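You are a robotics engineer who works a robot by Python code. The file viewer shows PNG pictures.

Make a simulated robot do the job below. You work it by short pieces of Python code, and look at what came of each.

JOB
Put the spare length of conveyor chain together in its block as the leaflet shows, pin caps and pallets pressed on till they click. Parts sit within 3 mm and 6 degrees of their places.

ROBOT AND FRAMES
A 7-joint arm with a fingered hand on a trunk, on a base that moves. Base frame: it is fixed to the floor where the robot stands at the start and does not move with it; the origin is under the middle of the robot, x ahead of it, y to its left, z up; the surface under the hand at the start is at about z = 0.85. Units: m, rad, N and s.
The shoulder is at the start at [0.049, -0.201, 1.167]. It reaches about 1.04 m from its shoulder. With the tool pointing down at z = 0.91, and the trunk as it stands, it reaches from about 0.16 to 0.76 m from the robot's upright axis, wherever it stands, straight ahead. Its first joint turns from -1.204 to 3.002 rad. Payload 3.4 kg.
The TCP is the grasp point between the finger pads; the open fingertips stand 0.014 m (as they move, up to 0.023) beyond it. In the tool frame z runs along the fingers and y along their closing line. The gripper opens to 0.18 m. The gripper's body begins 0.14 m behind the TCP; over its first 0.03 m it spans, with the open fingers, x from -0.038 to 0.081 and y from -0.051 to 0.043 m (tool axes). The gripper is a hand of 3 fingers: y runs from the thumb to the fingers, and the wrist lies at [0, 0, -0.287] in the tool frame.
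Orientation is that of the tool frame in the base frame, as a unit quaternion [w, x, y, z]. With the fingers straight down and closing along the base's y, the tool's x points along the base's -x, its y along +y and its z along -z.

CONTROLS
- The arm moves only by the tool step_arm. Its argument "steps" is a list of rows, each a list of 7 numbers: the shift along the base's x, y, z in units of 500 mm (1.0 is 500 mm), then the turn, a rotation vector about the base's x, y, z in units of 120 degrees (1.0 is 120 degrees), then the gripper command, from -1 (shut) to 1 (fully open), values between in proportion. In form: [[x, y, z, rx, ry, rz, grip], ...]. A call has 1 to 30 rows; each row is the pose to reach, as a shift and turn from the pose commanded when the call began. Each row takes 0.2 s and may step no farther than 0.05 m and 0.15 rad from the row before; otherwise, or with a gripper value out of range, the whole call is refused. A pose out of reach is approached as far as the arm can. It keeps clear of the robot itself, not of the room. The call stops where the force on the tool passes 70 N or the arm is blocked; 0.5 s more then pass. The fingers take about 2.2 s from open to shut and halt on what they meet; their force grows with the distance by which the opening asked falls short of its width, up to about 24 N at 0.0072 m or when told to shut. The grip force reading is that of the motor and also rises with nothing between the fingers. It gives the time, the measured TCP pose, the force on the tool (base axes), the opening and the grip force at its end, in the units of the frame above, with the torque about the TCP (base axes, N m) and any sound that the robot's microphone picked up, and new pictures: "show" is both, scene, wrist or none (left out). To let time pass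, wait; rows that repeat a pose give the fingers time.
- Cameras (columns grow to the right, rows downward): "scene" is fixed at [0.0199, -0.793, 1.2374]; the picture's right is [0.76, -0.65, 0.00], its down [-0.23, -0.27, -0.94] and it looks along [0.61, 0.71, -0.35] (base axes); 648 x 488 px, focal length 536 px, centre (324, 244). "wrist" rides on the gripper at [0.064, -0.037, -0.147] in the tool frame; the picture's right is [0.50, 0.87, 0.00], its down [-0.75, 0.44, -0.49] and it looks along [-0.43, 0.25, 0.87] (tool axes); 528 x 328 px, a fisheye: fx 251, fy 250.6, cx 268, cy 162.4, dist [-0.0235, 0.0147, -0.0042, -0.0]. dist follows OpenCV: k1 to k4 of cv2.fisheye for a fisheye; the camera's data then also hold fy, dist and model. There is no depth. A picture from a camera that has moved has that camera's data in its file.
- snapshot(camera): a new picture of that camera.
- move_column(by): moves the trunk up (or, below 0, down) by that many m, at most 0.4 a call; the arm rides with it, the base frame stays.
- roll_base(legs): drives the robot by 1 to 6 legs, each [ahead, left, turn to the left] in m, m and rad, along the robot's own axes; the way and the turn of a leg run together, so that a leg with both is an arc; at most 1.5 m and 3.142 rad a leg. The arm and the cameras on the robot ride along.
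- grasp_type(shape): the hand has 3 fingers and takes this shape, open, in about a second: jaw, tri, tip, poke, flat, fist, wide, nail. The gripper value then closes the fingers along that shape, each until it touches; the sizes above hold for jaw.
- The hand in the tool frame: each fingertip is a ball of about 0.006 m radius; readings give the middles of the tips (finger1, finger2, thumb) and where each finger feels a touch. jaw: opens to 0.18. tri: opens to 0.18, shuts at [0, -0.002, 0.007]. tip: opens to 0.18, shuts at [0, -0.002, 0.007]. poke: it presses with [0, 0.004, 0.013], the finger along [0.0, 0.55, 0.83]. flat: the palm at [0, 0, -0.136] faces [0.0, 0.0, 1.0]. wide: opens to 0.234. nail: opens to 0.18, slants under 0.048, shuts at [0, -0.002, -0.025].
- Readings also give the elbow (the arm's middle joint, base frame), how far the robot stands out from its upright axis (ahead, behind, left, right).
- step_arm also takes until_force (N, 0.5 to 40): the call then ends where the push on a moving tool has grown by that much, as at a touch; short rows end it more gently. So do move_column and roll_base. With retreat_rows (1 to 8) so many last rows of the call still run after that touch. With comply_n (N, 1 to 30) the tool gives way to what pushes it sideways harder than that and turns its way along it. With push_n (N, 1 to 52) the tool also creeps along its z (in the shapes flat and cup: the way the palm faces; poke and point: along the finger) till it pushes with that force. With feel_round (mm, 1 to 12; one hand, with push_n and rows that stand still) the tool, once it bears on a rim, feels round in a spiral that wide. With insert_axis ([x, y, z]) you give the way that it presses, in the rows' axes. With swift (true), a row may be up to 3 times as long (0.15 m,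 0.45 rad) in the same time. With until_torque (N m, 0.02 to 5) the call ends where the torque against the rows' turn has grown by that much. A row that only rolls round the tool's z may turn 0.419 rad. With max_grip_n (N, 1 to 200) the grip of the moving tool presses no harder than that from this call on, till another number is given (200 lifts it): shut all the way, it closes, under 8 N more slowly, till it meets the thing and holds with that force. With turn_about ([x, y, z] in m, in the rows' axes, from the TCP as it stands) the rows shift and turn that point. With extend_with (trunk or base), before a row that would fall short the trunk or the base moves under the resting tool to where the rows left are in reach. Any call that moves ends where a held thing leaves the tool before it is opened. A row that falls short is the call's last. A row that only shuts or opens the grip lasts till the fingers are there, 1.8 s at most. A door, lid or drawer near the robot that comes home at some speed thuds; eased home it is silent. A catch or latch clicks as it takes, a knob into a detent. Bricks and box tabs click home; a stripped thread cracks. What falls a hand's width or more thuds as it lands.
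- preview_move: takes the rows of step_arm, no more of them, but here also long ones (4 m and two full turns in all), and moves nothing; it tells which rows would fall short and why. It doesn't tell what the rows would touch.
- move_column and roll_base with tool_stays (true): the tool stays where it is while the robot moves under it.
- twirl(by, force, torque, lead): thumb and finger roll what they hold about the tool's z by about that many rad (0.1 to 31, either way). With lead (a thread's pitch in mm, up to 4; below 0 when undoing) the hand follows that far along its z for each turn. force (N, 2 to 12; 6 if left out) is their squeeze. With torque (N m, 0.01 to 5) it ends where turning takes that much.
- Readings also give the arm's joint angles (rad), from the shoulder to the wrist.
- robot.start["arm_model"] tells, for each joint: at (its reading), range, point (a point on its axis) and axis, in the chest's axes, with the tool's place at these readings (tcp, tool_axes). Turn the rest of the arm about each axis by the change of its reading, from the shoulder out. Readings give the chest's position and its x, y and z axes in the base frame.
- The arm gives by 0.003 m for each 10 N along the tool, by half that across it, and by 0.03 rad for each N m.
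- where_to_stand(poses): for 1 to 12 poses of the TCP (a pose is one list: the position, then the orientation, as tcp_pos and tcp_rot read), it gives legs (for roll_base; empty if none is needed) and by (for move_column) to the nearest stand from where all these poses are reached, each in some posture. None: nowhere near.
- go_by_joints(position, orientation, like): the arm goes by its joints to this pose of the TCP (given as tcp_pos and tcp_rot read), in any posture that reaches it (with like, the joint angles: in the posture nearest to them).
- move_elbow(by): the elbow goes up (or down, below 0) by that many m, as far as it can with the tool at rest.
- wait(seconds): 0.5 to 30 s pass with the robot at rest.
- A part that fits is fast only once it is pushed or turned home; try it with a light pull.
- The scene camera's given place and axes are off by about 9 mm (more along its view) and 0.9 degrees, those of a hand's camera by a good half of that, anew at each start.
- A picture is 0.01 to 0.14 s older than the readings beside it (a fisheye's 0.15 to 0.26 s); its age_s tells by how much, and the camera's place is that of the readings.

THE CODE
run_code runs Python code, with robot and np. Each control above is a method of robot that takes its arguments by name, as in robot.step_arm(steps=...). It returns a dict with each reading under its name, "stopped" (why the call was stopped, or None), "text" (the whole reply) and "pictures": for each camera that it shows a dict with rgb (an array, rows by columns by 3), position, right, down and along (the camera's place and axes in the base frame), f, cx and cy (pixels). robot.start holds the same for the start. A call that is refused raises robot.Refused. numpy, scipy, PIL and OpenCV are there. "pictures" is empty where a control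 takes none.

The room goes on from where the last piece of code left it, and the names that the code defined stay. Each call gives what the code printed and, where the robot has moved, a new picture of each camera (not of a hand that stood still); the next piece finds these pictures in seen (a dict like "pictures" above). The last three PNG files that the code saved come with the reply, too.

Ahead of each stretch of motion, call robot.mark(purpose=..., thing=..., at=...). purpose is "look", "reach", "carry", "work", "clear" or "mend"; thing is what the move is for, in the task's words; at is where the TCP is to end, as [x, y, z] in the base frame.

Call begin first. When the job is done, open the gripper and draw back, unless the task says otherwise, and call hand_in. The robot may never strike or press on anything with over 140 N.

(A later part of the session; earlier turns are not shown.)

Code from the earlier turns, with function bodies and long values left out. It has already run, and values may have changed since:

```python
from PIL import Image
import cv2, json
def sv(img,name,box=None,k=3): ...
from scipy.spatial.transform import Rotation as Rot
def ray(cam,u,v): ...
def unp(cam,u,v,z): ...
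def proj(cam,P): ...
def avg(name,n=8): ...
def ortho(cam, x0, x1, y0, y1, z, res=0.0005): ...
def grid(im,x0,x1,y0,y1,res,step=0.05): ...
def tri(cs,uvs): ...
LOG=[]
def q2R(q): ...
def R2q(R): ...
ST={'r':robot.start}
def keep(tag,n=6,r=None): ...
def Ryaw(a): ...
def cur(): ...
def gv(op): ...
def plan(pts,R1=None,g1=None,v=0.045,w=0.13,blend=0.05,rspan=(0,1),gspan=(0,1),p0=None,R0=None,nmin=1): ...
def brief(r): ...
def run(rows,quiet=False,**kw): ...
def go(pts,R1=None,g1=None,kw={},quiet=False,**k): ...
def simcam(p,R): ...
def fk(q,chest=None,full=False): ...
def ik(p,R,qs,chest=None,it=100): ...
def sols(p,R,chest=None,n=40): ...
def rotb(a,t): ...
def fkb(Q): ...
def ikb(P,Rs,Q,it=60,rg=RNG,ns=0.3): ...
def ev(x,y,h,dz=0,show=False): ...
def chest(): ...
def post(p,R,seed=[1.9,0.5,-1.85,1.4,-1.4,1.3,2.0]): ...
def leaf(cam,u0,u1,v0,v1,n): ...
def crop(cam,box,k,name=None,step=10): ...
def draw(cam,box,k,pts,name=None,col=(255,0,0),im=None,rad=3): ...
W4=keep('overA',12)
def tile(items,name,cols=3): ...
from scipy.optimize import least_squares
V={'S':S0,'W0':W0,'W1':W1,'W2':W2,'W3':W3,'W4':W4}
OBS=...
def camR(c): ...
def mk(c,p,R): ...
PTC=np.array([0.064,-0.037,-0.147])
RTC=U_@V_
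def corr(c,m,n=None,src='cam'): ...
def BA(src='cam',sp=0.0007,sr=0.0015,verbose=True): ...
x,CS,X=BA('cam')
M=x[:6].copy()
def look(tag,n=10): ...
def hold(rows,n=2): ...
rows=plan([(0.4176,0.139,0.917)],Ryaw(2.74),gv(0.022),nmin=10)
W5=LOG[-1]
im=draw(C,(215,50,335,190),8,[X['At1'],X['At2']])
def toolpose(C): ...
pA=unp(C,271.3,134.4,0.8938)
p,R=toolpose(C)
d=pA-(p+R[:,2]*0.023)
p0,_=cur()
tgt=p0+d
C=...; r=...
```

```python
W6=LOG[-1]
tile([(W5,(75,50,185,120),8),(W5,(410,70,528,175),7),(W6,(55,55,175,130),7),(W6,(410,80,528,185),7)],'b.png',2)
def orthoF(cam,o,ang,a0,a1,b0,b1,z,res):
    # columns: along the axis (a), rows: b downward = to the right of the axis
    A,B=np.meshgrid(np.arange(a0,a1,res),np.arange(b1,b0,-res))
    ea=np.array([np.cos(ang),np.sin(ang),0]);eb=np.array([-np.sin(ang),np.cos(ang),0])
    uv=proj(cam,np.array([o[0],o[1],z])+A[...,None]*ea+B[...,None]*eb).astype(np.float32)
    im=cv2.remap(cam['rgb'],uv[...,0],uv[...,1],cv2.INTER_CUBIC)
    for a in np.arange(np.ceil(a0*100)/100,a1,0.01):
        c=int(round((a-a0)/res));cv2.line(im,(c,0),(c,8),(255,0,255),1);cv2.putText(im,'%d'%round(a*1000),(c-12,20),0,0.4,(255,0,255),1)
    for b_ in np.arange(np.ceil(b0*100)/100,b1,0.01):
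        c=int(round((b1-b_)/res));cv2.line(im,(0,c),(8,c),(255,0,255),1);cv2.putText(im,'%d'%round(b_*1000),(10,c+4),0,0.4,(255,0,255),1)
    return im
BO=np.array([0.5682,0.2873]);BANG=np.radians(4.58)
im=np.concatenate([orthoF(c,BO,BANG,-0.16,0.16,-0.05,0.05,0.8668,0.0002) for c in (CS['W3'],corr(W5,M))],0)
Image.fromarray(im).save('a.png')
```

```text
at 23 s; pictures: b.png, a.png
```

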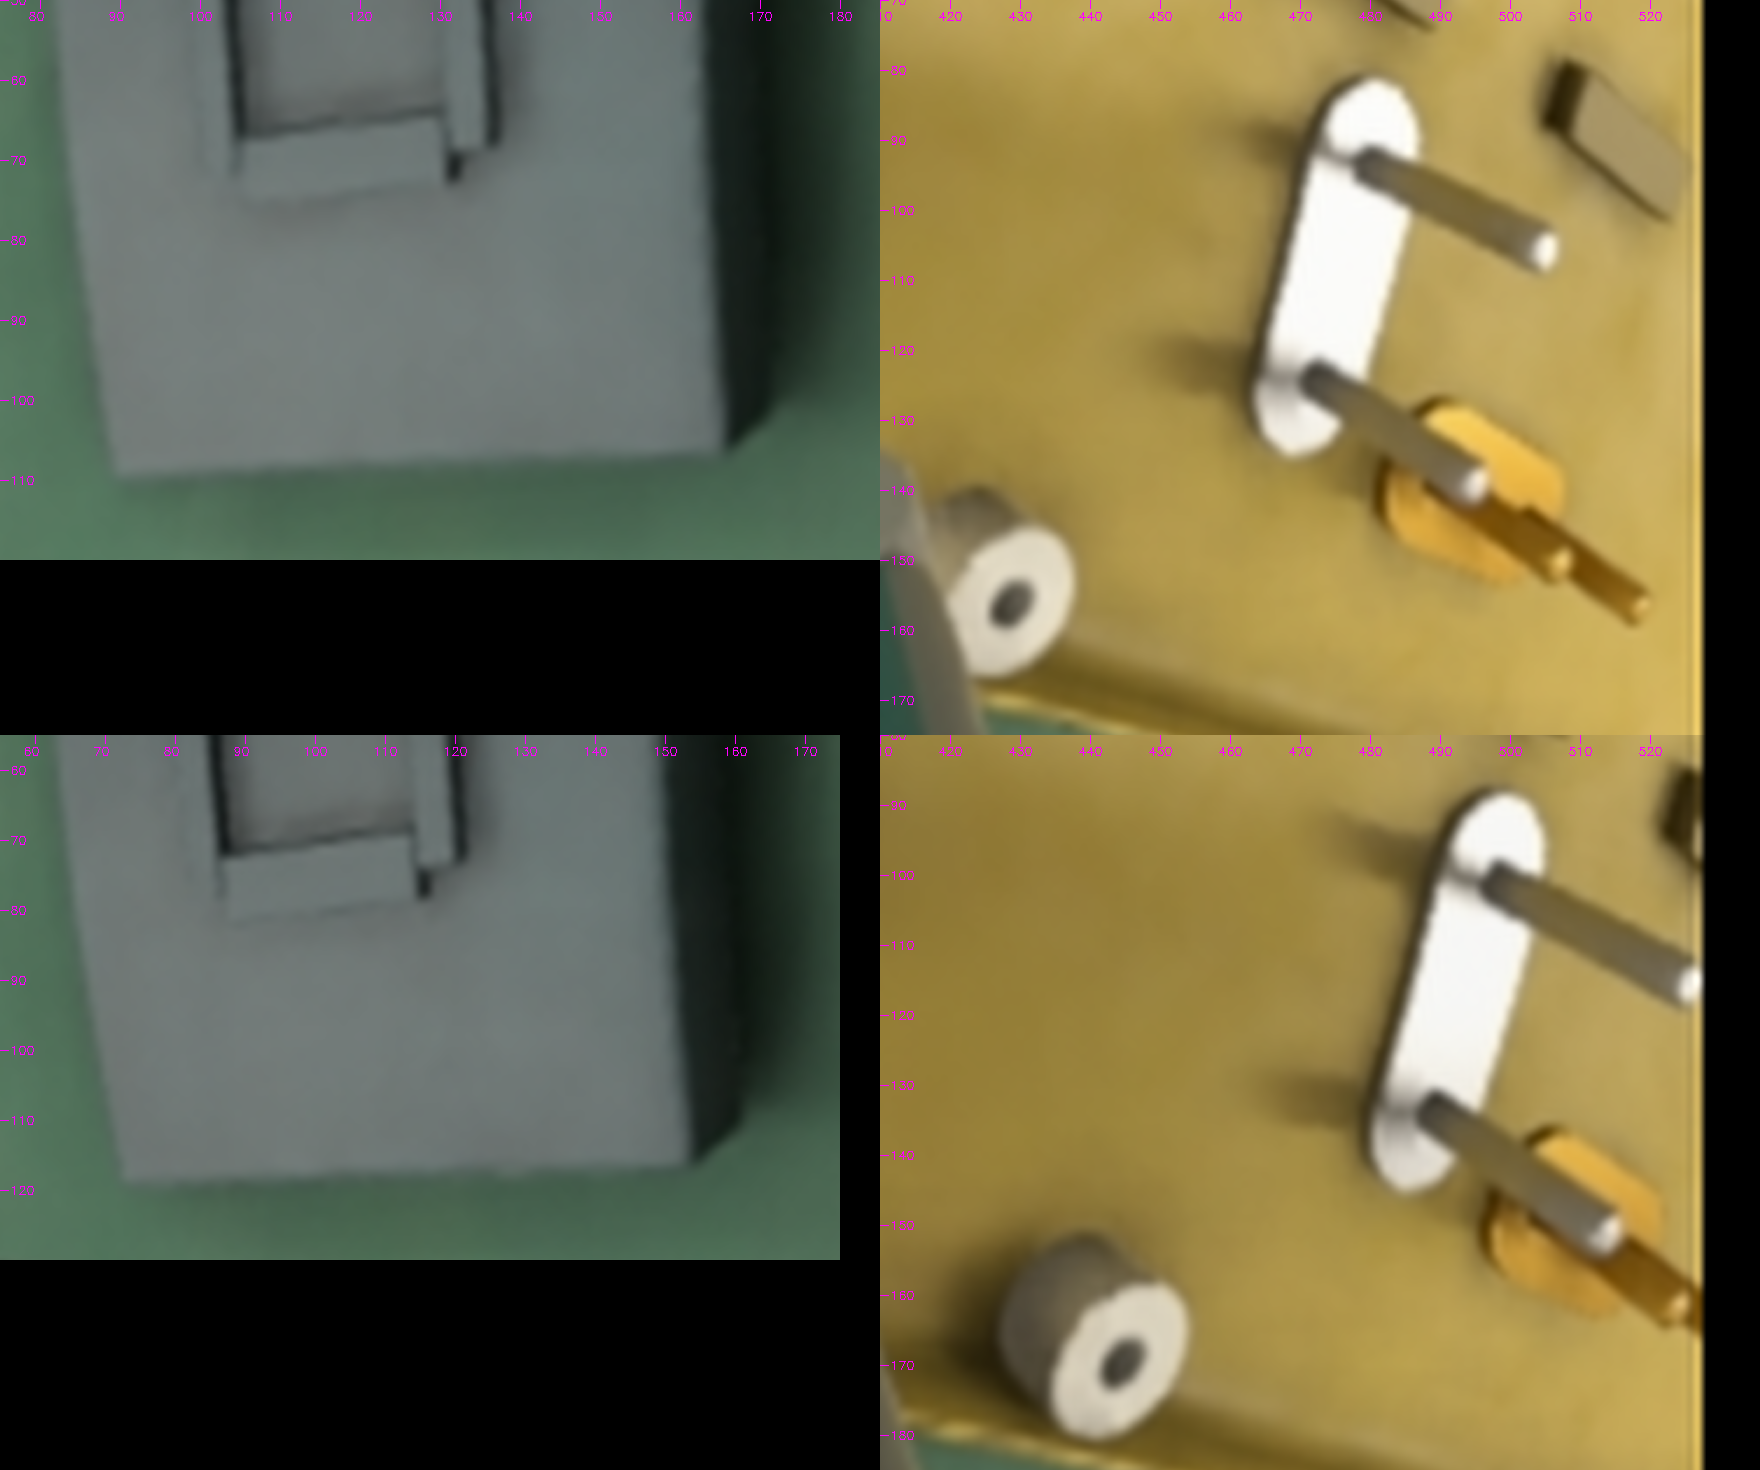

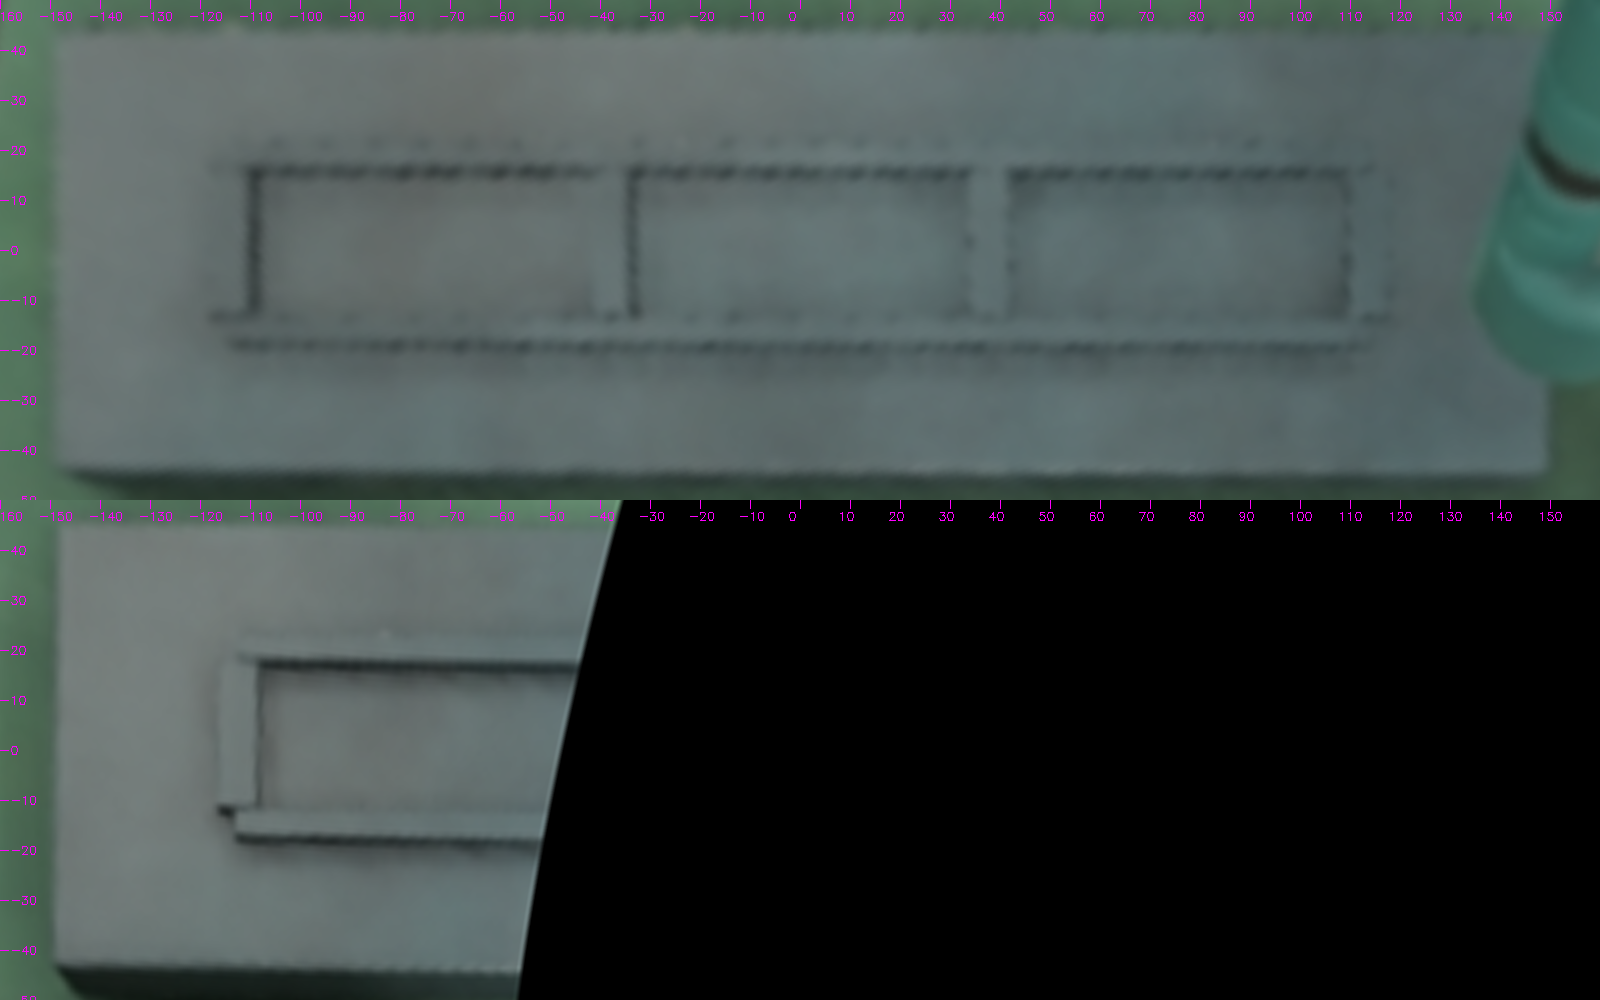

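```python
V['W5']=W5;V['W6']=W6
for n,o in {'NL':{'W5':(89.3,109.6),'W6':(72.6,119.3)},'NR':{'W5':(165.8,106.6),'W6':(153.8,116.1)},'R1':{'W5':(428.9,156.3),'W6':(444.6,169.7)},
 'Bt1':{'W5':(494.8,138.9),'W6':(513.8,150.6)},'Bt2':{'W5':(505,105.5),'W6':(525.4,115.4)},'Gt1':{'W5':(507.3,150),'W6':(524.2,161.2)},'Gt2':{'W5':(518.7,156.3)},'At1':{'W5':(271.3,134.4)},'At2':{'W5':(271.9,85)}}.items(): OBS[n].update(o)
x,CS,X=BA('cam'); M=x[:6].copy(); MS=x[6:12].copy()
def blockfit():
    global BO,BANG,BZ
    P=np.array([X[k] for k in ('NR','NL','FR','FL')]);BO=P.mean(0)[:2];d=P[2]+P[3]-P[0]-P[1];BANG=np.arctan2(d[1],d[0]);BZ=P[:,2].mean();print(BO,np.degrees(BANG),BZ)
blockfit()
def bp(a,b_=0,z=0): return np.array([BO[0]+a*np.cos(BANG)-b_*np.sin(BANG),BO[1]+a*np.sin(BANG)+b_*np.cos(BANG),z])
tg=bp(-0.095,0,0.917)
robot.mark(purpose='carry',thing='grey pin link to the near pocket',at=[float(tg[0]),float(tg[1]),0.906])
p0,_=cur()
rows=plan([p0+[0,0,0.045],tg+[0,0,0.016],tg],Ryaw(2.74-0.04),v=0.03,blend=0.03)
r=run(hold(rows))
C=look('A_hover'); crop(C,(170,0,380,190),6,'a.png');
```

```text
cam cost 44.630102774835386 wrist [-0.0043  0.0036 -0.0019  0.0055  0.0017  0.0026] sd [0.0008 0.0017 0.0021 0.0021 0.0021 0.0021] 
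 scene [ 0.0013 -0.0017 -0.0032  0.0034 -0.0029 -0.0043]
W0 [ 0.0004  0.0002 -0.0002  0.0002 -0.      0.0006]
W1 [-0.0003  0.0001  0.0005  0.0011 -0.0001  0.0002]
W2 [-0.0007 -0.0004  0.0005 -0.0013  0.0004  0.0003]
W3 [ 0.0006  0.0007  0.0013  0.0002 -0.0003 -0.0121]
W4 [ 0.0001 -0.0001 -0.001  -0.0001 -0.0002 -0.0009]
W5 [-0.0001 -0.0001 -0.0001 -0.0006  0.0001  0.0006]
W6 [-0.0001 -0.0003 -0.0009  0.0005 -0.0002  0.0011]
p1h1 [0.5294 0.1538 0.8525] {'W3': (0.1, -0.0), 'W4': (-0.1, -0.0), 'W1': (-0.5, 0.0)}
p1h2 [0.5639 0.1387 0.8524] {'W3': (0.1, -0.0), 'W4': (-0.1, 0.1), 'W1': (-0.1, 0.5)}
NR [0.4229 0.2318 0.8671] {'W3': (0.4, 0.3), 'W4': (0.0, -0.1), 'S': (0.1, -0.0), 'W5': (-0.0, -0.2), 'W6': (0.0, 0.1)}
NL [0.4161 0.3197 0.8671] {'W3': (-0.5, 0.3), 'W4': (0.2, -0.1), 'S': (0.3, -0.3), 'W5': (0.1, 0.5), 'W6': (0.1, 0.1)}
FR [0.7199 0.2545 0.8671] {'W3': (-0.3, 0.1), 'W2': (-0.2, -0.2), 'S': (-0.3, 0.2)}
FL [0.7134 0.3436 0.8672] {'W2': (0.9, -0.1), 'S': (0.1, 0.2), 'W3': (-0.1, -0.5)}
At1 [0.4175 0.1393 0.8949] {'S': (0.0, -0.0), 'W1': (0.1, -0.2), 'W4': (-0.1, -0.0), 'W5': (0.1, -0.1)}
At2 [0.4546 0.1438 0.8949] {'S': (-0.2, 0.1), 'W1': (0.1, 0.1), 'W4': (0.2, 0.1), 'W5': (-0.1, -0.0)}
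Bt1 [ 0.4515 -0.0922  0.8986] {'S': (-0.1, -0.1), 'W1': (0.0, -0.1), 'W4': (-0.1, -0.1), 'W0': (-0.2, 0.2), 'W5': (0.1, -0.1), 'W6': (0.0, 0.1)}
Bt2 [ 0.4887 -0.0887  0.8986] {'S': (0.1, -0.2), 'W1': (0.2, -0.4), 'W0': (-0.2, -0.1), 'W5': (-0.1, 0.0), 'W6': (0.1, -0.2)}
Gt1 [ 0.4419 -0.1382  0.8924] {'S': (0.3, -0.0), 'W1': (-0.2, 0.1), 'W0': (0.2, 0.1), 'W5': (0.0, 0.1), 'W6': (-0.3, 0.1)}
Gt2 [ 0.4382 -0.1756  0.8924] {'S': (-0.0, 0.2), 'W1': (0.2, 0.3), 'W0': (-0.5, -0.0), 'W5': (0.1, 0.3)}
R1 [ 0.407  -0.0297  0.8695] {'S': (-0.1, 0.3), 'W1': (0.2, -0.2), 'W4': (-0.1, 0.2), 'W0': (0.3, -0.2), 'W5': (0.0, -0.2), 'W6': (0.1, -0.4)}
R2 [ 0.5774 -0.3429  0.8694] {'S': (0.0, -0.2), 'W1': (-0.1, -0.0), 'W0': (0.1, -0.1)}
R4 [ 0.5728 -0.5063  0.8647] {'S': (0.2, -0.2), 'W1': (0.3, -0.0), 'W0': (0.2, -0.2)}
R3 [ 0.6752 -0.4383  0.8694] {'S': (-0.0, -0.3), 'W0': (-0.1, -0.2)}
k1a [ 0.4967 -0.3138  0.8564] {'S': (0.1, 0.2), 'W0': (0.0, 0.1), 'W1': (0.1, -0.0)}
k1b [ 0.5318 -0.3002  0.8563] {'S': (-0.2, 0.1), 'W0': (-0.1, 0.1), 'W1': (-0.2, 0.0)}
k2a [ 0.4931 -0.3469  0.8563] {'S': (-0.2, 0.1), 'W0': (0.0, 0.3), 'W1': (-0.2, -0.1)}
k2b [ 0.5263 -0.3643  0.8564] {'S': (-0.1, 0.3), 'W0': (0.0, 0.2), 'W1': (-0.1, 0.0)}
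k4b [0.7541 0.0343 0.8563] {'W2': (-0.3, -0.1), 'W1': (0.0, 0.4), 'W0': (0.3, 0.0)}
LfR [0.7321 0.134  0.8525] {'W2': (-0.1, 0.2), 'W0': (-0.0, -0.4), 'W1': (0.3, -0.1)}
LfL [0.7859 0.5531 0.855 ] {'W2': (0.0, -0.0), 'S': (0.1, -0.0)}
Tc [0.4201 0.6486 0.8495] {'W3': (-0.0, -0.3), 'S': (-0.2, -0.2)}
[0.5681 0.2874] 4.490259041166454 0.8671080388337999
{'time': 25.8, 'stopped': None, 'tcp_pos': [0.4732, 0.2807, 0.9154], 'tcp_rot': [-0.001, 0.976, -0.219, 0.0], 'ft_force': [0.5, -0.7, -0.9], 'ft_torque': [-0.01, 0.02, -0.03], 'opening': 0.0023, 'finger_force': 15.5}
   mean force: [-0.03, 0.32, -1.08]
   fingertips: [[0.0076, 0.0041, 0.0073], [-0.0063, 0.0046, 0.0077], [-0.0001, -0.0054, 0.0068]]
   touch: [[0.0045, 0.0032, 0.0069], [-0.004, 0.0033, 0.0072], [0.0, -0.002, 0.0072]]
   joint angles: [1.88, 0.131, -1.695, 1.723, -1.379, 1.447, 0.433]
   joints allow a turn about the tool's z of: [3.316, -3.316]
at 26 s; pictures: scene, wrist, a.png
```

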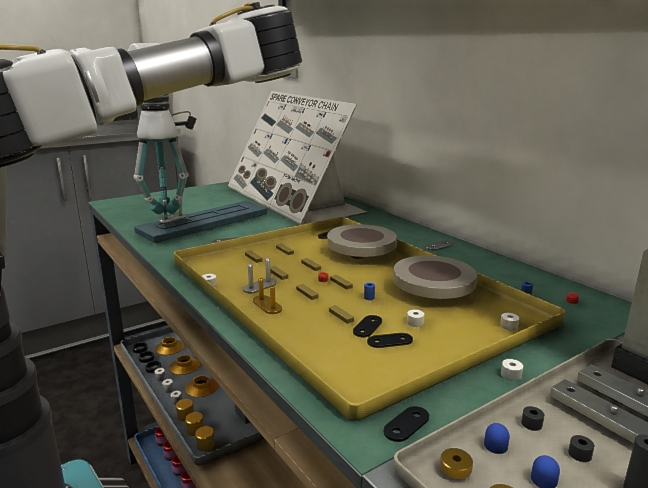

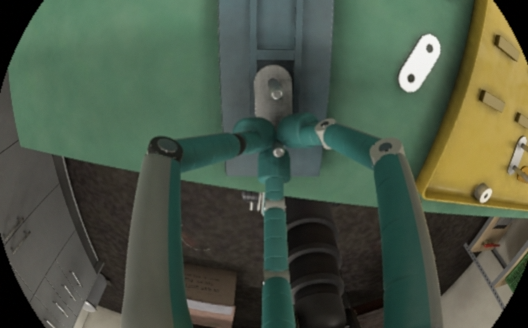

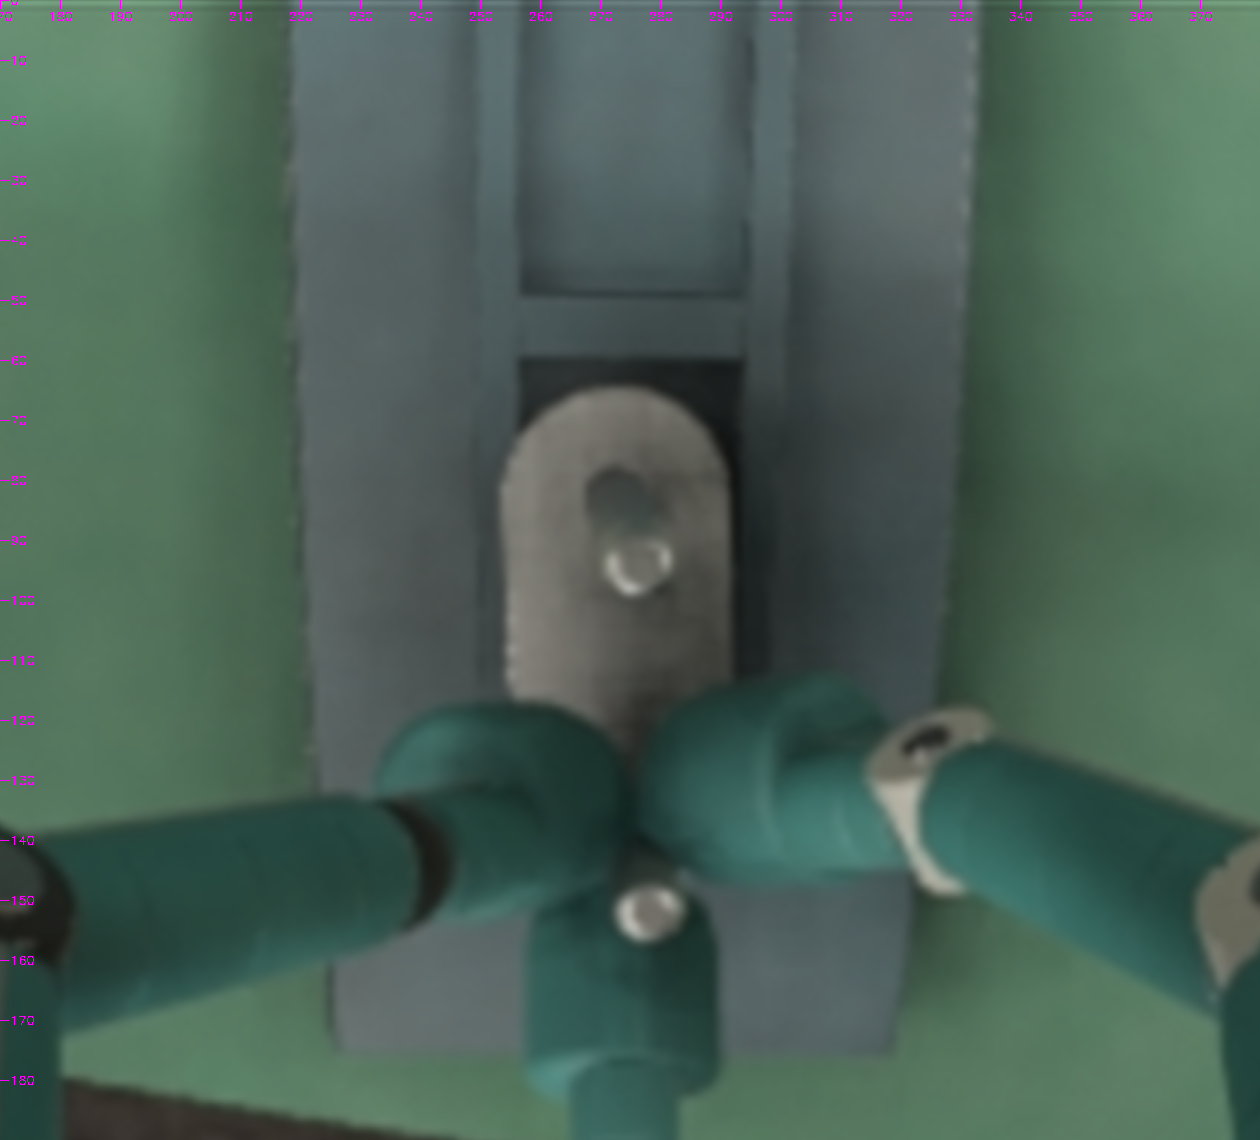

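```python
from scipy.ndimage import map_coordinates, gaussian_filter1d
def samp(C,P):
    uv=proj(C,P); f=C['f32']
    return np.stack([map_coordinates(f[...,k],[uv[...,1],uv[...,0]],order=3,mode='nearest') for k in range(3)],-1),uv
def tealmask(col):
    return (col[...,1]>1.3*col[...,0])&(col[...,2]>0.86*col[...,1])
def edges(C,P,N,w=0.002,teal=True,pol=0):
    t=np.linspace(-w,w,41)
    col,uv=samp(C,P[:,None]+t[None,:,None]*N[:,None])
    g=np.gradient(gaussian_filter1d(col,1.5,axis=1),axis=1)
    mag=np.linalg.norm(g,axis=2)
    if pol: mag=mag*(np.sign(g.sum(2))==pol)
    i=mag[:,2:-2].argmax(1)+2;n=np.arange(len(P))
    a,b_,c=mag[n,i-1],mag[n,i],mag[n,i+1]
    off=t[i]+np.clip(0.5*(a-c)/np.minimum(a-2*b_+c,-1e-9),-1,1)*(t[1]-t[0])
    ok=(i>2)&(i<38)&(uv[:,20,0]>2)&(uv[:,20,0]<525)&(uv[:,20,1]>2)&(uv[:,20,1]<325)&(b_>0.35*np.median(b_))
    if teal: ok&=~tealmask(col).any(1)
    return P+off[:,None]*N,ok,b_
def stad(x,y,th,z,R=0.0135,h=0.019,n=20):
    a=np.linspace(-np.pi/2,np.pi/2,n);s_=np.linspace(-h,h,n)[1:-1]
    P=np.r_[np.c_[h+R*np.cos(a),R*np.sin(a)],np.c_[-h-R*np.cos(a),R*np.sin(a)],np.c_[s_,0*s_+R],np.c_[s_,0*s_-R]]
    N=np.r_[np.c_[np.cos(a),np.sin(a)],np.c_[-np.cos(a),np.sin(a)],np.c_[0*s_,0*s_+1],np.c_[0*s_,0*s_-1]]
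    Rm=np.array([[np.cos(th),-np.sin(th)],[np.sin(th),np.cos(th)]])
    P=P@Rm.T+[x,y];N=N@Rm.T
    return np.c_[P,np.full(len(P),z)],np.c_[N,np.zeros(len(N))]
def fitstad(C,x,y,th,z,R=0.0135,h=0.019,fitR=True,fith=False,ws=(0.004,0.002,0.0015),pol=0,show=None):
    v=np.array([x,y,th,R,h])
    for w in ws:
        P,N=stad(*v[:3],z,v[3],v[4]);E,ok,st=edges(C,P,N,w,pol=pol)
        def f(u):
            d=E[ok,:2]-u[:2];a=d@[np.cos(u[2]),np.sin(u[2])];b_=d@[-np.sin(u[2]),np.cos(u[2])]
            return np.r_[(np.hypot(np.maximum(np.abs(a)-u[4],0),b_)-u[3])/0.0002,(u[3]-R)/(0.002 if fitR else 1e-6),(u[4]-h)/(0.002 if fith else 1e-6)]
        o=least_squares(f,v,loss='cauchy',x_scale=[.001,.001,.03,.001,.001]);v=o.x
    res=o.fun[:-2]*0.2
    print('stadium',v[:2],'deg %.2f R %.2f h %.2f n %d med %.2f mm'%(np.degrees(v[2]),v[3]*1e3,v[4]*1e3,ok.sum(),np.median(np.abs(res))))
    if show:
        uv=proj(C,P);box=(int(uv[:,0].min())-15,int(uv[:,1].min())-15,int(uv[:,0].max())+15,int(uv[:,1].max())+15)
        im=draw(C,box,8,stad(*v[:3],z,v[3],v[4])[0],rad=1);draw(C,box,8,E[ok],show,im=im,col=(255,255,0),rad=1)
    return v
def toB(p):
    d=np.asarray(p)[...,:2]-BO; return np.stack([d@[np.cos(BANG),np.sin(BANG)],d@[-np.sin(BANG),np.cos(BANG)]],-1)
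fitstad(CS['W4'],0.5466,0.146,np.radians(-23.7),0.8525,fith=True)
fitstad(CS['W3'],0.5466,0.146,np.radians(-23.7),0.8525,fith=True)
fitstad(CS['W5'],0.436,0.1415,np.radians(7),0.8525,fith=True)
fitstad(CS['W4'],0.436,0.1415,np.radians(7),0.8525,fith=True)
v=fitstad(C,*bp(-0.076)[:2],BANG,0.8804,show='b.png');print(toB(v[:2]),np.degrees(v[2]-BANG))
im=np.concatenate([orthoF(C,BO,BANG,-0.16,0.0,-0.05,0.05,z,0.0002) for z in (0.8695,BZ)],1)
Image.fromarray(im).save('a.png')
print(toB(unp(C,225.7,175.6,BZ)),toB(unp(C,319,175.3,BZ)),toB(unp(C,256.5,59.5,0.8695)),toB(unp(C,293.7,59.8,0.8695)),toB(unp(C,256.5,49.2,0.8695)),toB(unp(C,294.4,49.4,0.8695)))
```

```text
stadium [0.5466 0.1463] deg -24.03 R 14.14 h 18.68 n 67 med 0.08 mm
stadium [0.5465 0.1463] deg -23.94 R 14.03 h 18.73 n 76 med 0.07 mm
stadium [0.4357 0.1414] deg 5.85 R 14.22 h 18.48 n 65 med 0.09 mm
stadium [0.4356 0.1414] deg 6.47 R 14.17 h 18.55 n 73 med 0.15 mm
stadium [0.4899 0.283 ] deg 6.60 R 14.30 h 19.00 n 45 med 0.10 mm
[-0.0783  0.0018] 2.110232863571135
[-0.1495  0.0458] [-0.1488 -0.0433] [-0.0423  0.0149] [-0.0421 -0.014 ] [-0.034   0.0148] [-0.0337 -0.0143]
at 26 s; pictures: b.png, a.png
```

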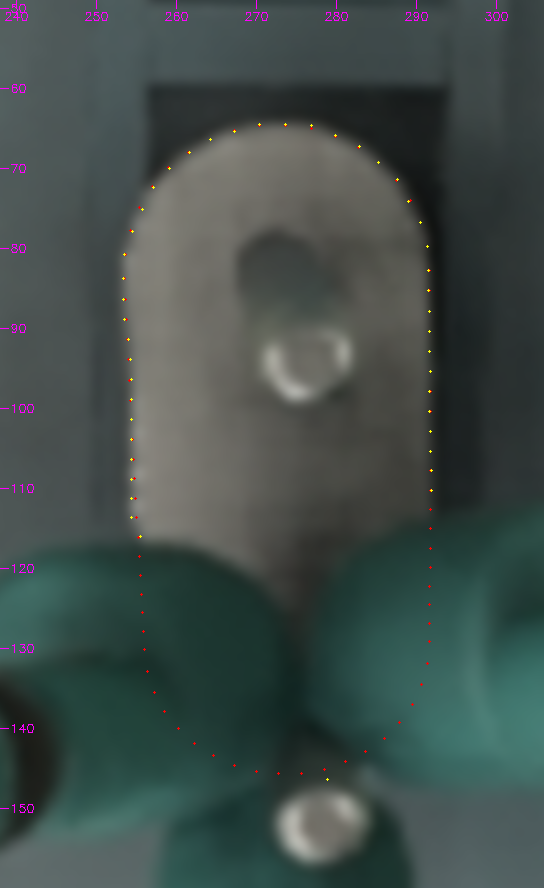

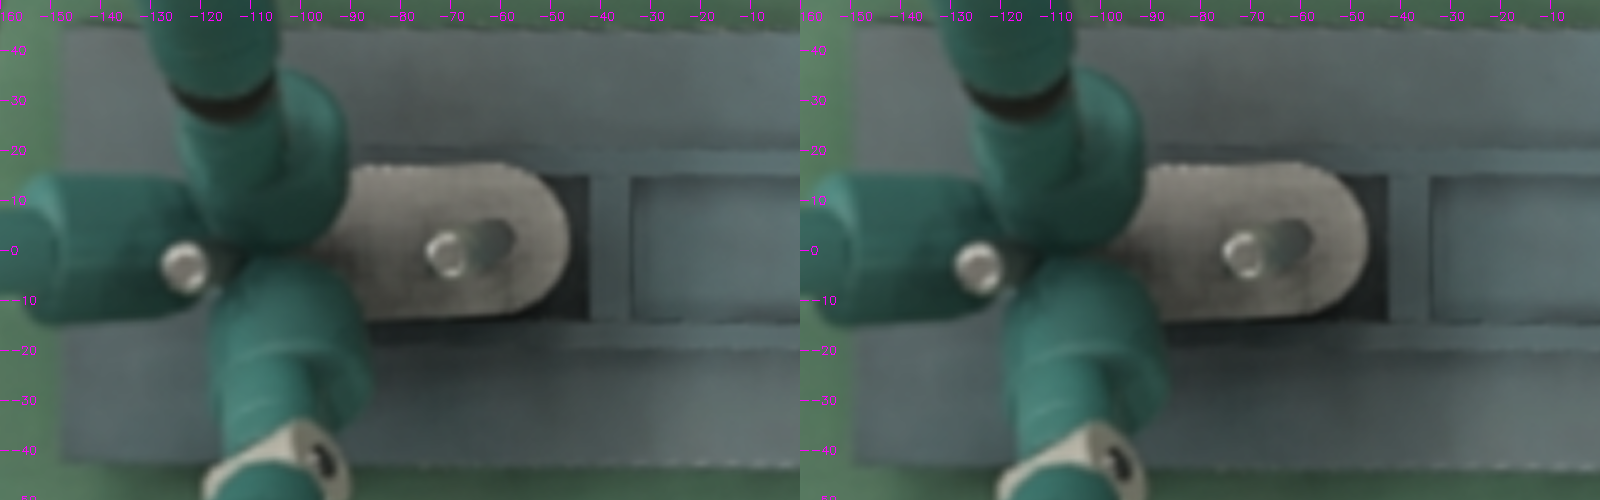

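```python
PR,PH=0.0141,0.0188
def fit6(C,c0,th,pts=[],R=PR,h=PH,zs=0.002,ts=0.1,ws=(0.003,0.0015,0.0012),show=None,holes=None,mask=None):
    # pose of a stadium plate (top face centre); pts: [(local xyz, uv)]
    v=np.r_[c0,0,0,th];cp=C['position']
    def RR(u): return Rot.from_rotvec([u[3],u[4],0]).as_matrix()@Rot.from_euler('z',u[5]).as_matrix()
    P0,N0=stad(0,0,0,0,R,h)
    for w in ws:
        Rm=RR(v);E,ok,st=edges(C,P0@Rm.T+v[:3],N0@Rm.T,w)
        if mask is not None: ok&=mask(P0)
        D=E[ok]-cp
        def f(u):
            Rm=RR(u);n=Rm[:,2];t=((u[:3]-cp)@n)/(D@n);L=(cp+t[:,None]*D-u[:3])@Rm
            r=[(np.hypot(np.maximum(np.abs(L[:,0])-h,0),L[:,1])-R)/0.0003,[(u[2]-c0[2])/zs],u[3:5]/ts]
            for l,uv in pts: r.append((proj(C,u[:3]+Rm@np.array(l))-uv)/0.3)
            return np.concatenate(r)
        o=least_squares(f,v,loss='soft_l1',x_scale=[.001]*3+[.03]*3);v=o.x
    print('pose',v[:3],'tilt',np.degrees(v[3:5]).round(2),'yaw %.2f'%np.degrees(v[5]),'n',ok.sum(),'med %.2f'%(np.median(np.abs(o.fun[:ok.sum()]))*0.3),'pts',(o.fun[ok.sum()+3:]*0.3).round(1))
    if show:
        Rm=RR(v);P=P0@Rm.T+v[:3];uv=proj(C,P);box=(int(uv[:,0].min())-20,int(uv[:,1].min())-20,int(uv[:,0].max())+20,int(uv[:,1].max())+20)
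        im=draw(C,box,8,P,rad=1);draw(C,box,8,E[ok],im=im,col=(255,255,0),rad=1)
        if pts: draw(C,box,8,[v[:3]+Rm@np.array(l) for l,_ in pts],im=im,col=(0,0,255),rad=2)
        Image.fromarray(im).save(show)
    return v[:3],RR(v)
BL,BW=0.1492,0.0445
def fitblock(C,show=None,z=None):
    # 2D pose of the block in this picture, from its top edges
    z=z or BZ;v=np.array([0,0,0,BW]);s_=np.linspace(-BL+0.004,BL-0.004,120);t_=np.linspace(-BW+0.004,BW-0.004,40)
    P0=np.r_[np.c_[s_,0*s_+1],np.c_[s_,0*s_-1],np.c_[0*t_+1,t_],np.c_[0*t_-1,t_]];N0=np.r_[[[0,1]]*120,[[0,-1]]*120,[[1,0]]*40,[[-1,0]]*40].astype(float)
    P0[:240,1]*=BW;P0[240:,0]*=BL
    for w in (0.003,0.0015):
        th=BANG+v[2];Rm=np.array([[np.cos(th),-np.sin(th)],[np.sin(th),np.cos(th)]]);o_=bp(v[0],v[1])[:2]
        P=np.c_[P0@Rm.T+o_,np.full(len(P0),z)];N=np.c_[N0@Rm.T,np.zeros(len(P0))]
        t=np.linspace(-w,w,41);col,uv=samp(C,P[:,None]+t[None,:,None]*N[:,None])
        E,ok,st=edges(C,P,N,w,teal=False)
        ci=col[:,2];ok&=(ci[:,1]<1.28*ci[:,0])&(ci[:,2]>0.95*ci[:,0])&(ci[:,2]>0.93*ci[:,1])&(ci[:,1]>40)
        co=col[:,-3];ok&=(co[:,2]<0.9*co[:,1])|(co[:,1]<45)
        ok&=(co[:,1]>co[:,0]*1.1)
        Eb=toB(E[ok]);n0=N0[ok]
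        def f(u):
            d=Eb-u[:2];L=np.c_[d@[np.cos(u[2]),np.sin(u[2])],d@[-np.sin(u[2]),np.cos(u[2])]]
            return np.r_[((L*n0).sum(1)-np.where(n0[:,0]!=0,BL+u[3]-BW,u[3]))/0.0002,u[:2]/0.002,u[2]/0.01,(u[3]-BW)/0.0005]
        o=least_squares(f,v,loss='cauchy',x_scale=[.001,.001,.01,.001]);v=o.x
    print('block da %.2f db %.2f mm, %.2f deg, halfwidth %.2f; n'%(v[0]*1e3,v[1]*1e3,np.degrees(v[2]),v[3]*1e3),[int(ok[a:b_].sum()) for a,b_ in ((0,120),(120,240),(240,280),(280,320))])
    if show: draw(C,(0,0,528,328),3,E[ok],show,rad=1)
    th=BANG+v[2];o_=bp(v[0],v[1])
    return (lambda a,b_=0,z=0: np.array([o_[0]+a*np.cos(th)-b_*np.sin(th),o_[1]+a*np.sin(th)+b_*np.cos(th),z])),th
bq,bth=fitblock(C,'b.png')
c,Rp=fit6(C,np.r_[v[:2],0.8804],v[2],[((-0.0188,0,0.0430),(278.5,151.8)),((0.0188,0,0.0430),(276.6,94.0))],show='a.png')
print(bq(-0.0757),np.degrees(bth))
```

```text
block da -0.00 db -0.08 mm, -0.44 deg, halfwidth 44.03; n [50, 50, 0, 0]
pose [0.4905 0.2831 0.8846] tilt [1.9  4.13] yaw 6.73 n 45 med 0.09 pts [-0.2  0.9  0.2 -1.5]
[0.4926 0.282  0.    ] 4.04593311117544
at 26 s; pictures: b.png, a.png
```

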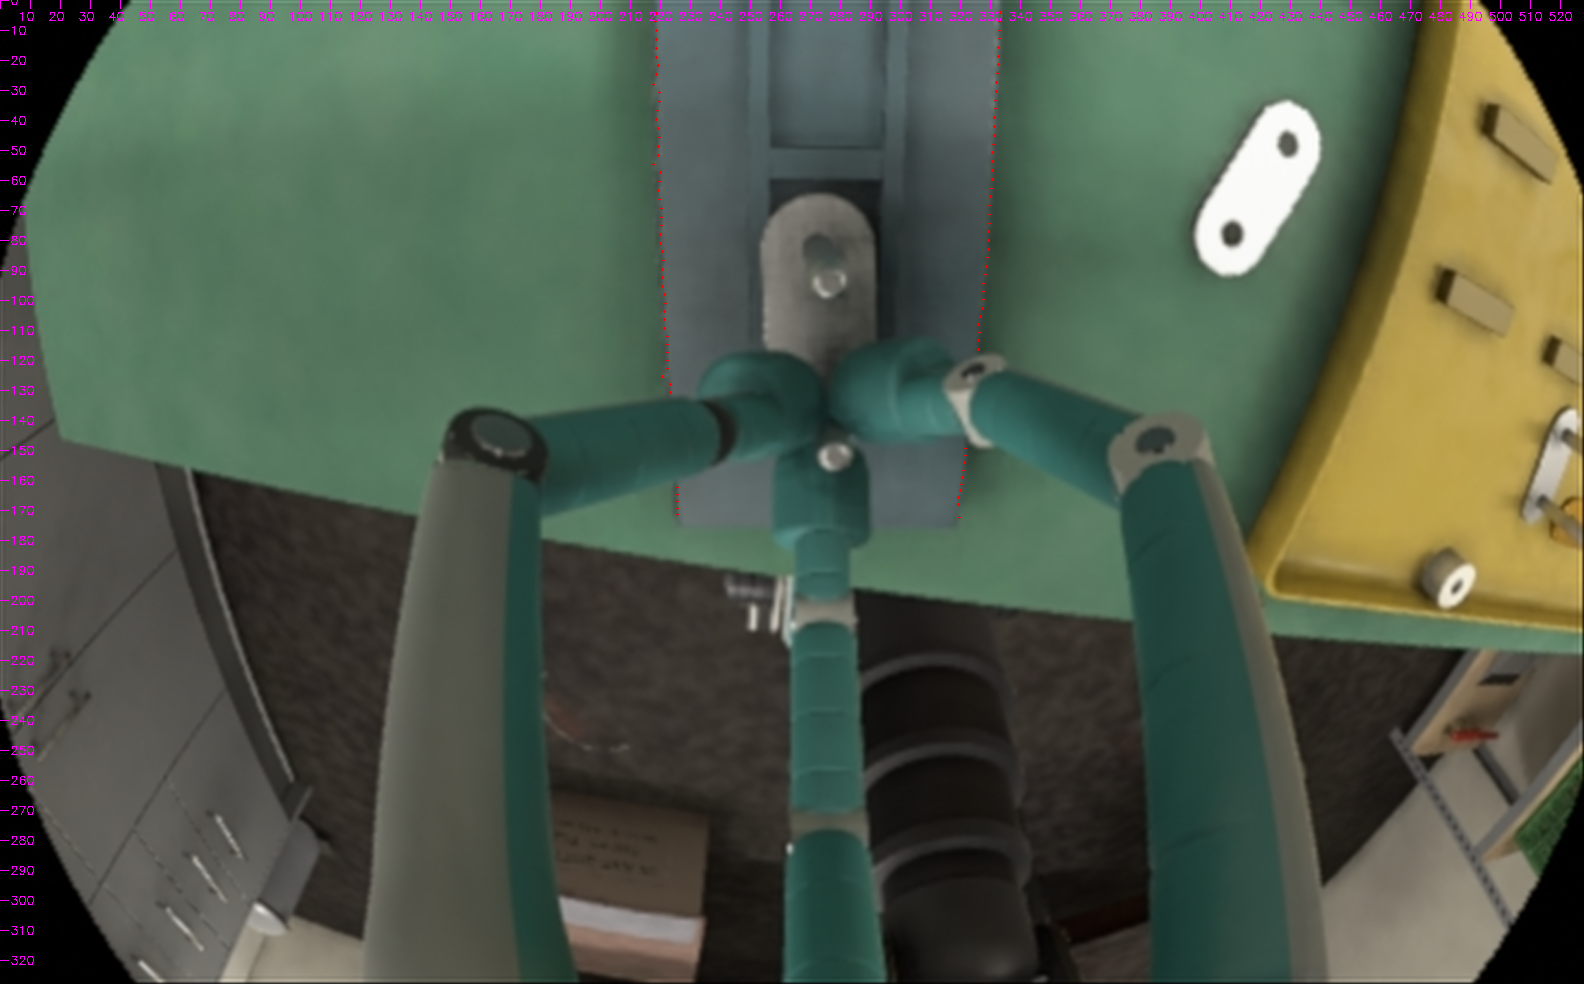

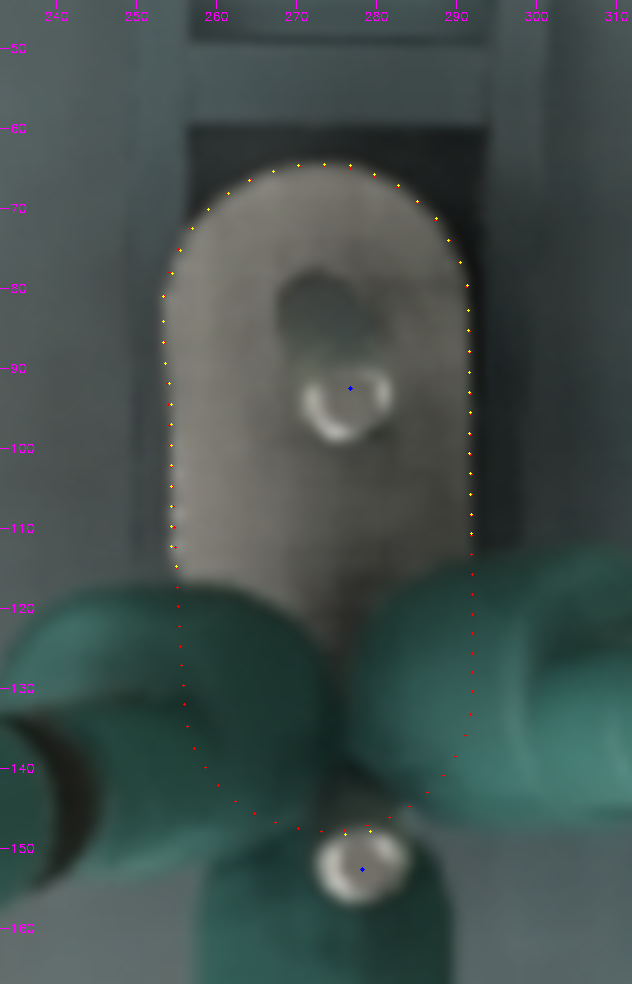

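```python
PH=0.0187
mk1=lambda P:P[:,0]>-0.012
fit6(CS['W5'],np.r_[0.4357,0.1414,0.8525],0.11,[((-PH,0,0.0428),(271.3,134.4)),((PH,0,0.0428),(271.9,85))],h=PH,zs=0.001)
fit6(CS['W6'],np.r_[0.4357,0.1414,0.8525],0.11,[((-PH,0,0.0428),(277.8,152.9)),((PH,0,0.0428),(278.3,95.2))],h=PH,mask=mk1,zs=0.001)
c,Rp=fit6(C,np.r_[v[:2],0.8804],v[2],[((-PH,0,0.0428),(278.5,151.8)),((PH,0,0.0428),(276.6,94.0))],h=PH,mask=mk1,zs=0.001,show='a.png')
```

```text
pose [0.4358 0.1414 0.853 ] tilt [-0.26  0.56] yaw 6.08 n 66 med 0.14 pts [-0.3  0.3  0.3 -0.1]
pose [0.4343 0.1404 0.8538] tilt [1.19 1.39] yaw 7.52 n 45 med 0.16 pts [ 0.1  0.3 -0.1 -0.1]
pose [0.4906 0.283  0.8825] tilt [2.07 2.58] yaw 6.88 n 45 med 0.10 pts [-0.2  0.4  0.2 -0.2]
at 26 s; pictures: a.png
```

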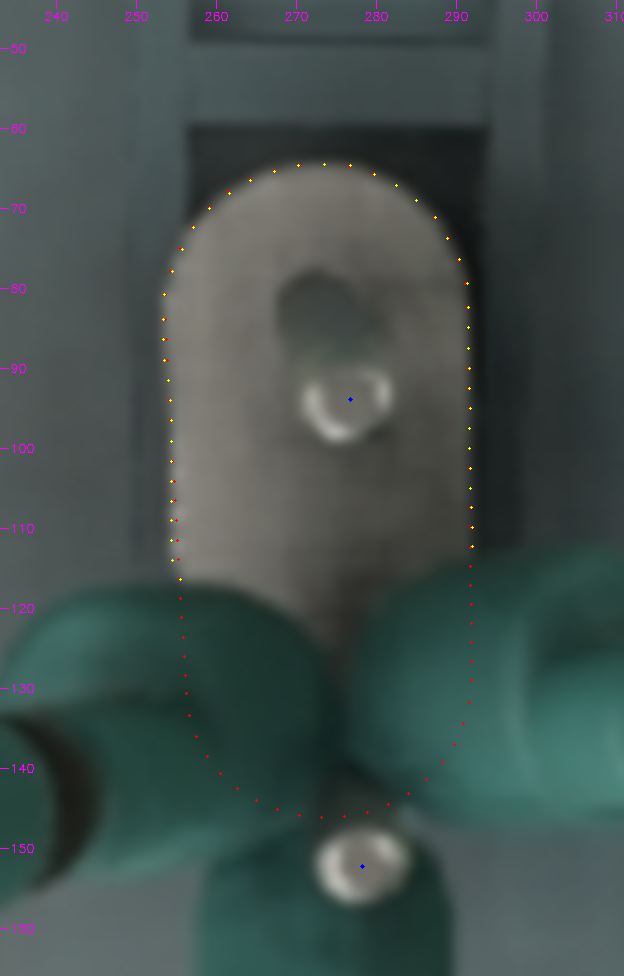

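```python
def rel(dp,rv=(0,0,0),n=2,g=None,about=None):
    # rows: shift dp and turn rv, about a point given from the TCP
    g0=ST['g'];g=g0 if g is None else g;rows=[]
    for k in range(1,n+1):
        f=k/n;d=np.array(dp,float)*f;w=np.array(rv,float)*f
        if about is not None: d=d+np.array(about)-Rot.from_rotvec(w).apply(about)
        rows.append([float(x) for x in np.r_[d/0.5,w/(2*np.pi/3),g0+(g-g0)*f]])
    return rows
def align(C,c,Rp,tgt,th,dz,n=2,tilt=1.0):
    p,R=toolpose(C)
    rv=Rot.from_matrix(Rot.from_euler('z',th).as_matrix()@Rp.T).as_rotvec();rv[:2]*=tilt
    d=np.array([tgt[0]-c[0],tgt[1]-c[1],dz]);print('shift mm',(d*1e3).round(2),'turn deg',np.degrees(rv).round(2))
    return rel(d,rv,n,about=c-p)
r=run(hold(align(C,c,Rp,bq(-0.0758),bth,-0.006,tilt=0.85)))
C=look('A_low')
bq,bth=fitblock(C)
c,Rp=fit6(C,np.r_[bq(-0.0758)[:2],c[2]-0.0065],bth,[((-PH,0,0.0428),(278.5,151.8)),((PH,0,0.0428),(276.6,94.0))],h=PH,mask=mk1,zs=0.001,show='a.png')
print(bq(-0.0758),np.degrees(bth))
```

```text
shift mm [ 1.9  -1.06 -6.  ] turn deg [-1.81 -2.15 -2.83]
{'time': 26.9, 'stopped': None, 'tcp_pos': [0.4755, 0.2814, 0.9102], 'tcp_rot': [0.01, 0.97, -0.242, 0.021], 'ft_force': [0.4, 0.1, -1.0], 'ft_torque': [-0.01, 0.02, 0.02], 'opening': 0.0025, 'finger_force': 15.8}
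   mean force: [0.46, 0.04, -0.8]
   fingertips: [[0.0076, 0.0041, 0.0073], [-0.0063, 0.0046, 0.0077], [-0.0001, -0.0054, 0.0068]]
   touch: [[0.004, 0.0036, 0.0072], [-0.0041, 0.0026, 0.0073], [0.0004, -0.0018, 0.0063]]
   joint angles: [1.894, 0.099, -1.714, 1.721, -1.401, 1.452, 0.51]
   joints allow a turn about the tool's z of: [3.316, -3.491]
block da 0.60 db 0.27 mm, -0.37 deg, halfwidth 43.80; n [55, 50, 0, 15]
pose [0.4943 0.2818 0.8757] tilt [0.07 0.47] yaw 3.81 n 45 med 0.09 pts [-0.4  0.2  0.3 -0.1]
[0.493  0.2823 0.    ] 4.118053560291168
at 27 s; pictures: scene, wrist, a.png
```

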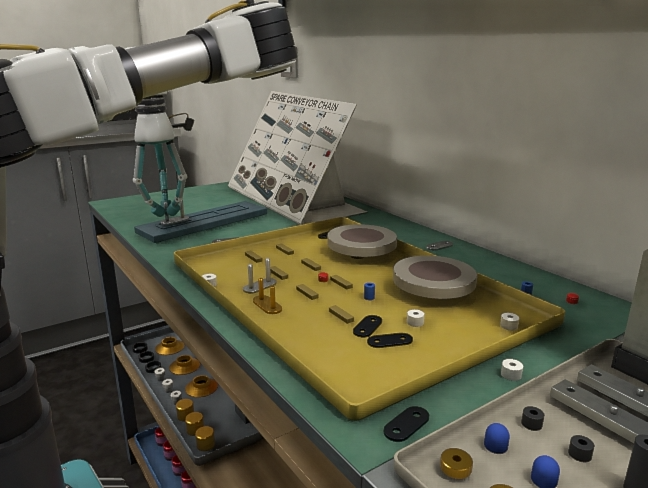

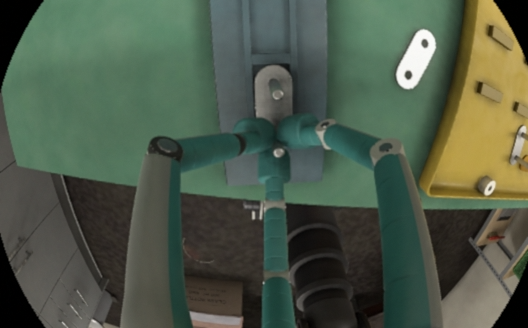

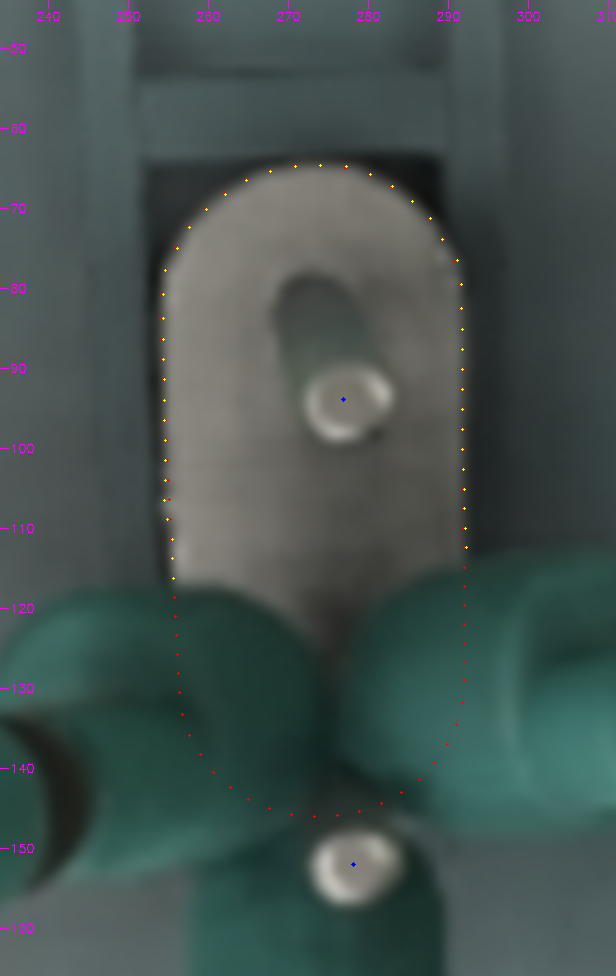

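```python
def loc(p,bq,bth):
    d=np.asarray(p)[:2]-bq(0)[:2]; return (np.array([d@[np.cos(bth),np.sin(bth)],d@[-np.sin(bth),np.cos(bth)]])*1e3).round(2)
print(loc(c,bq,bth))
for uv in [(251.8,64.0),(289.6,63.2),(251.3,53.4),(289.6,52.7)]: print(loc(unp(C,*uv,0.8695),bq,bth))
im=np.concatenate([orthoF(C,bq(0),bth,-0.16,0.0,-0.05,0.05,z,0.0002) for z in (0.8695,c[2])],1)
Image.fromarray(im).save('a.png')
print(toolpose(C)[0],toolpose({'id':C['id']-1})[0])
```

```text
[-74.59  -0.57]
[-41.12  14.49]
[-41.58 -14.14]
[-32.83  14.45]
[-33.33 -14.33]
[0.476  0.2825 0.9102] [0.4734 0.2815 0.9171]
at 27 s; pictures: a.png
```

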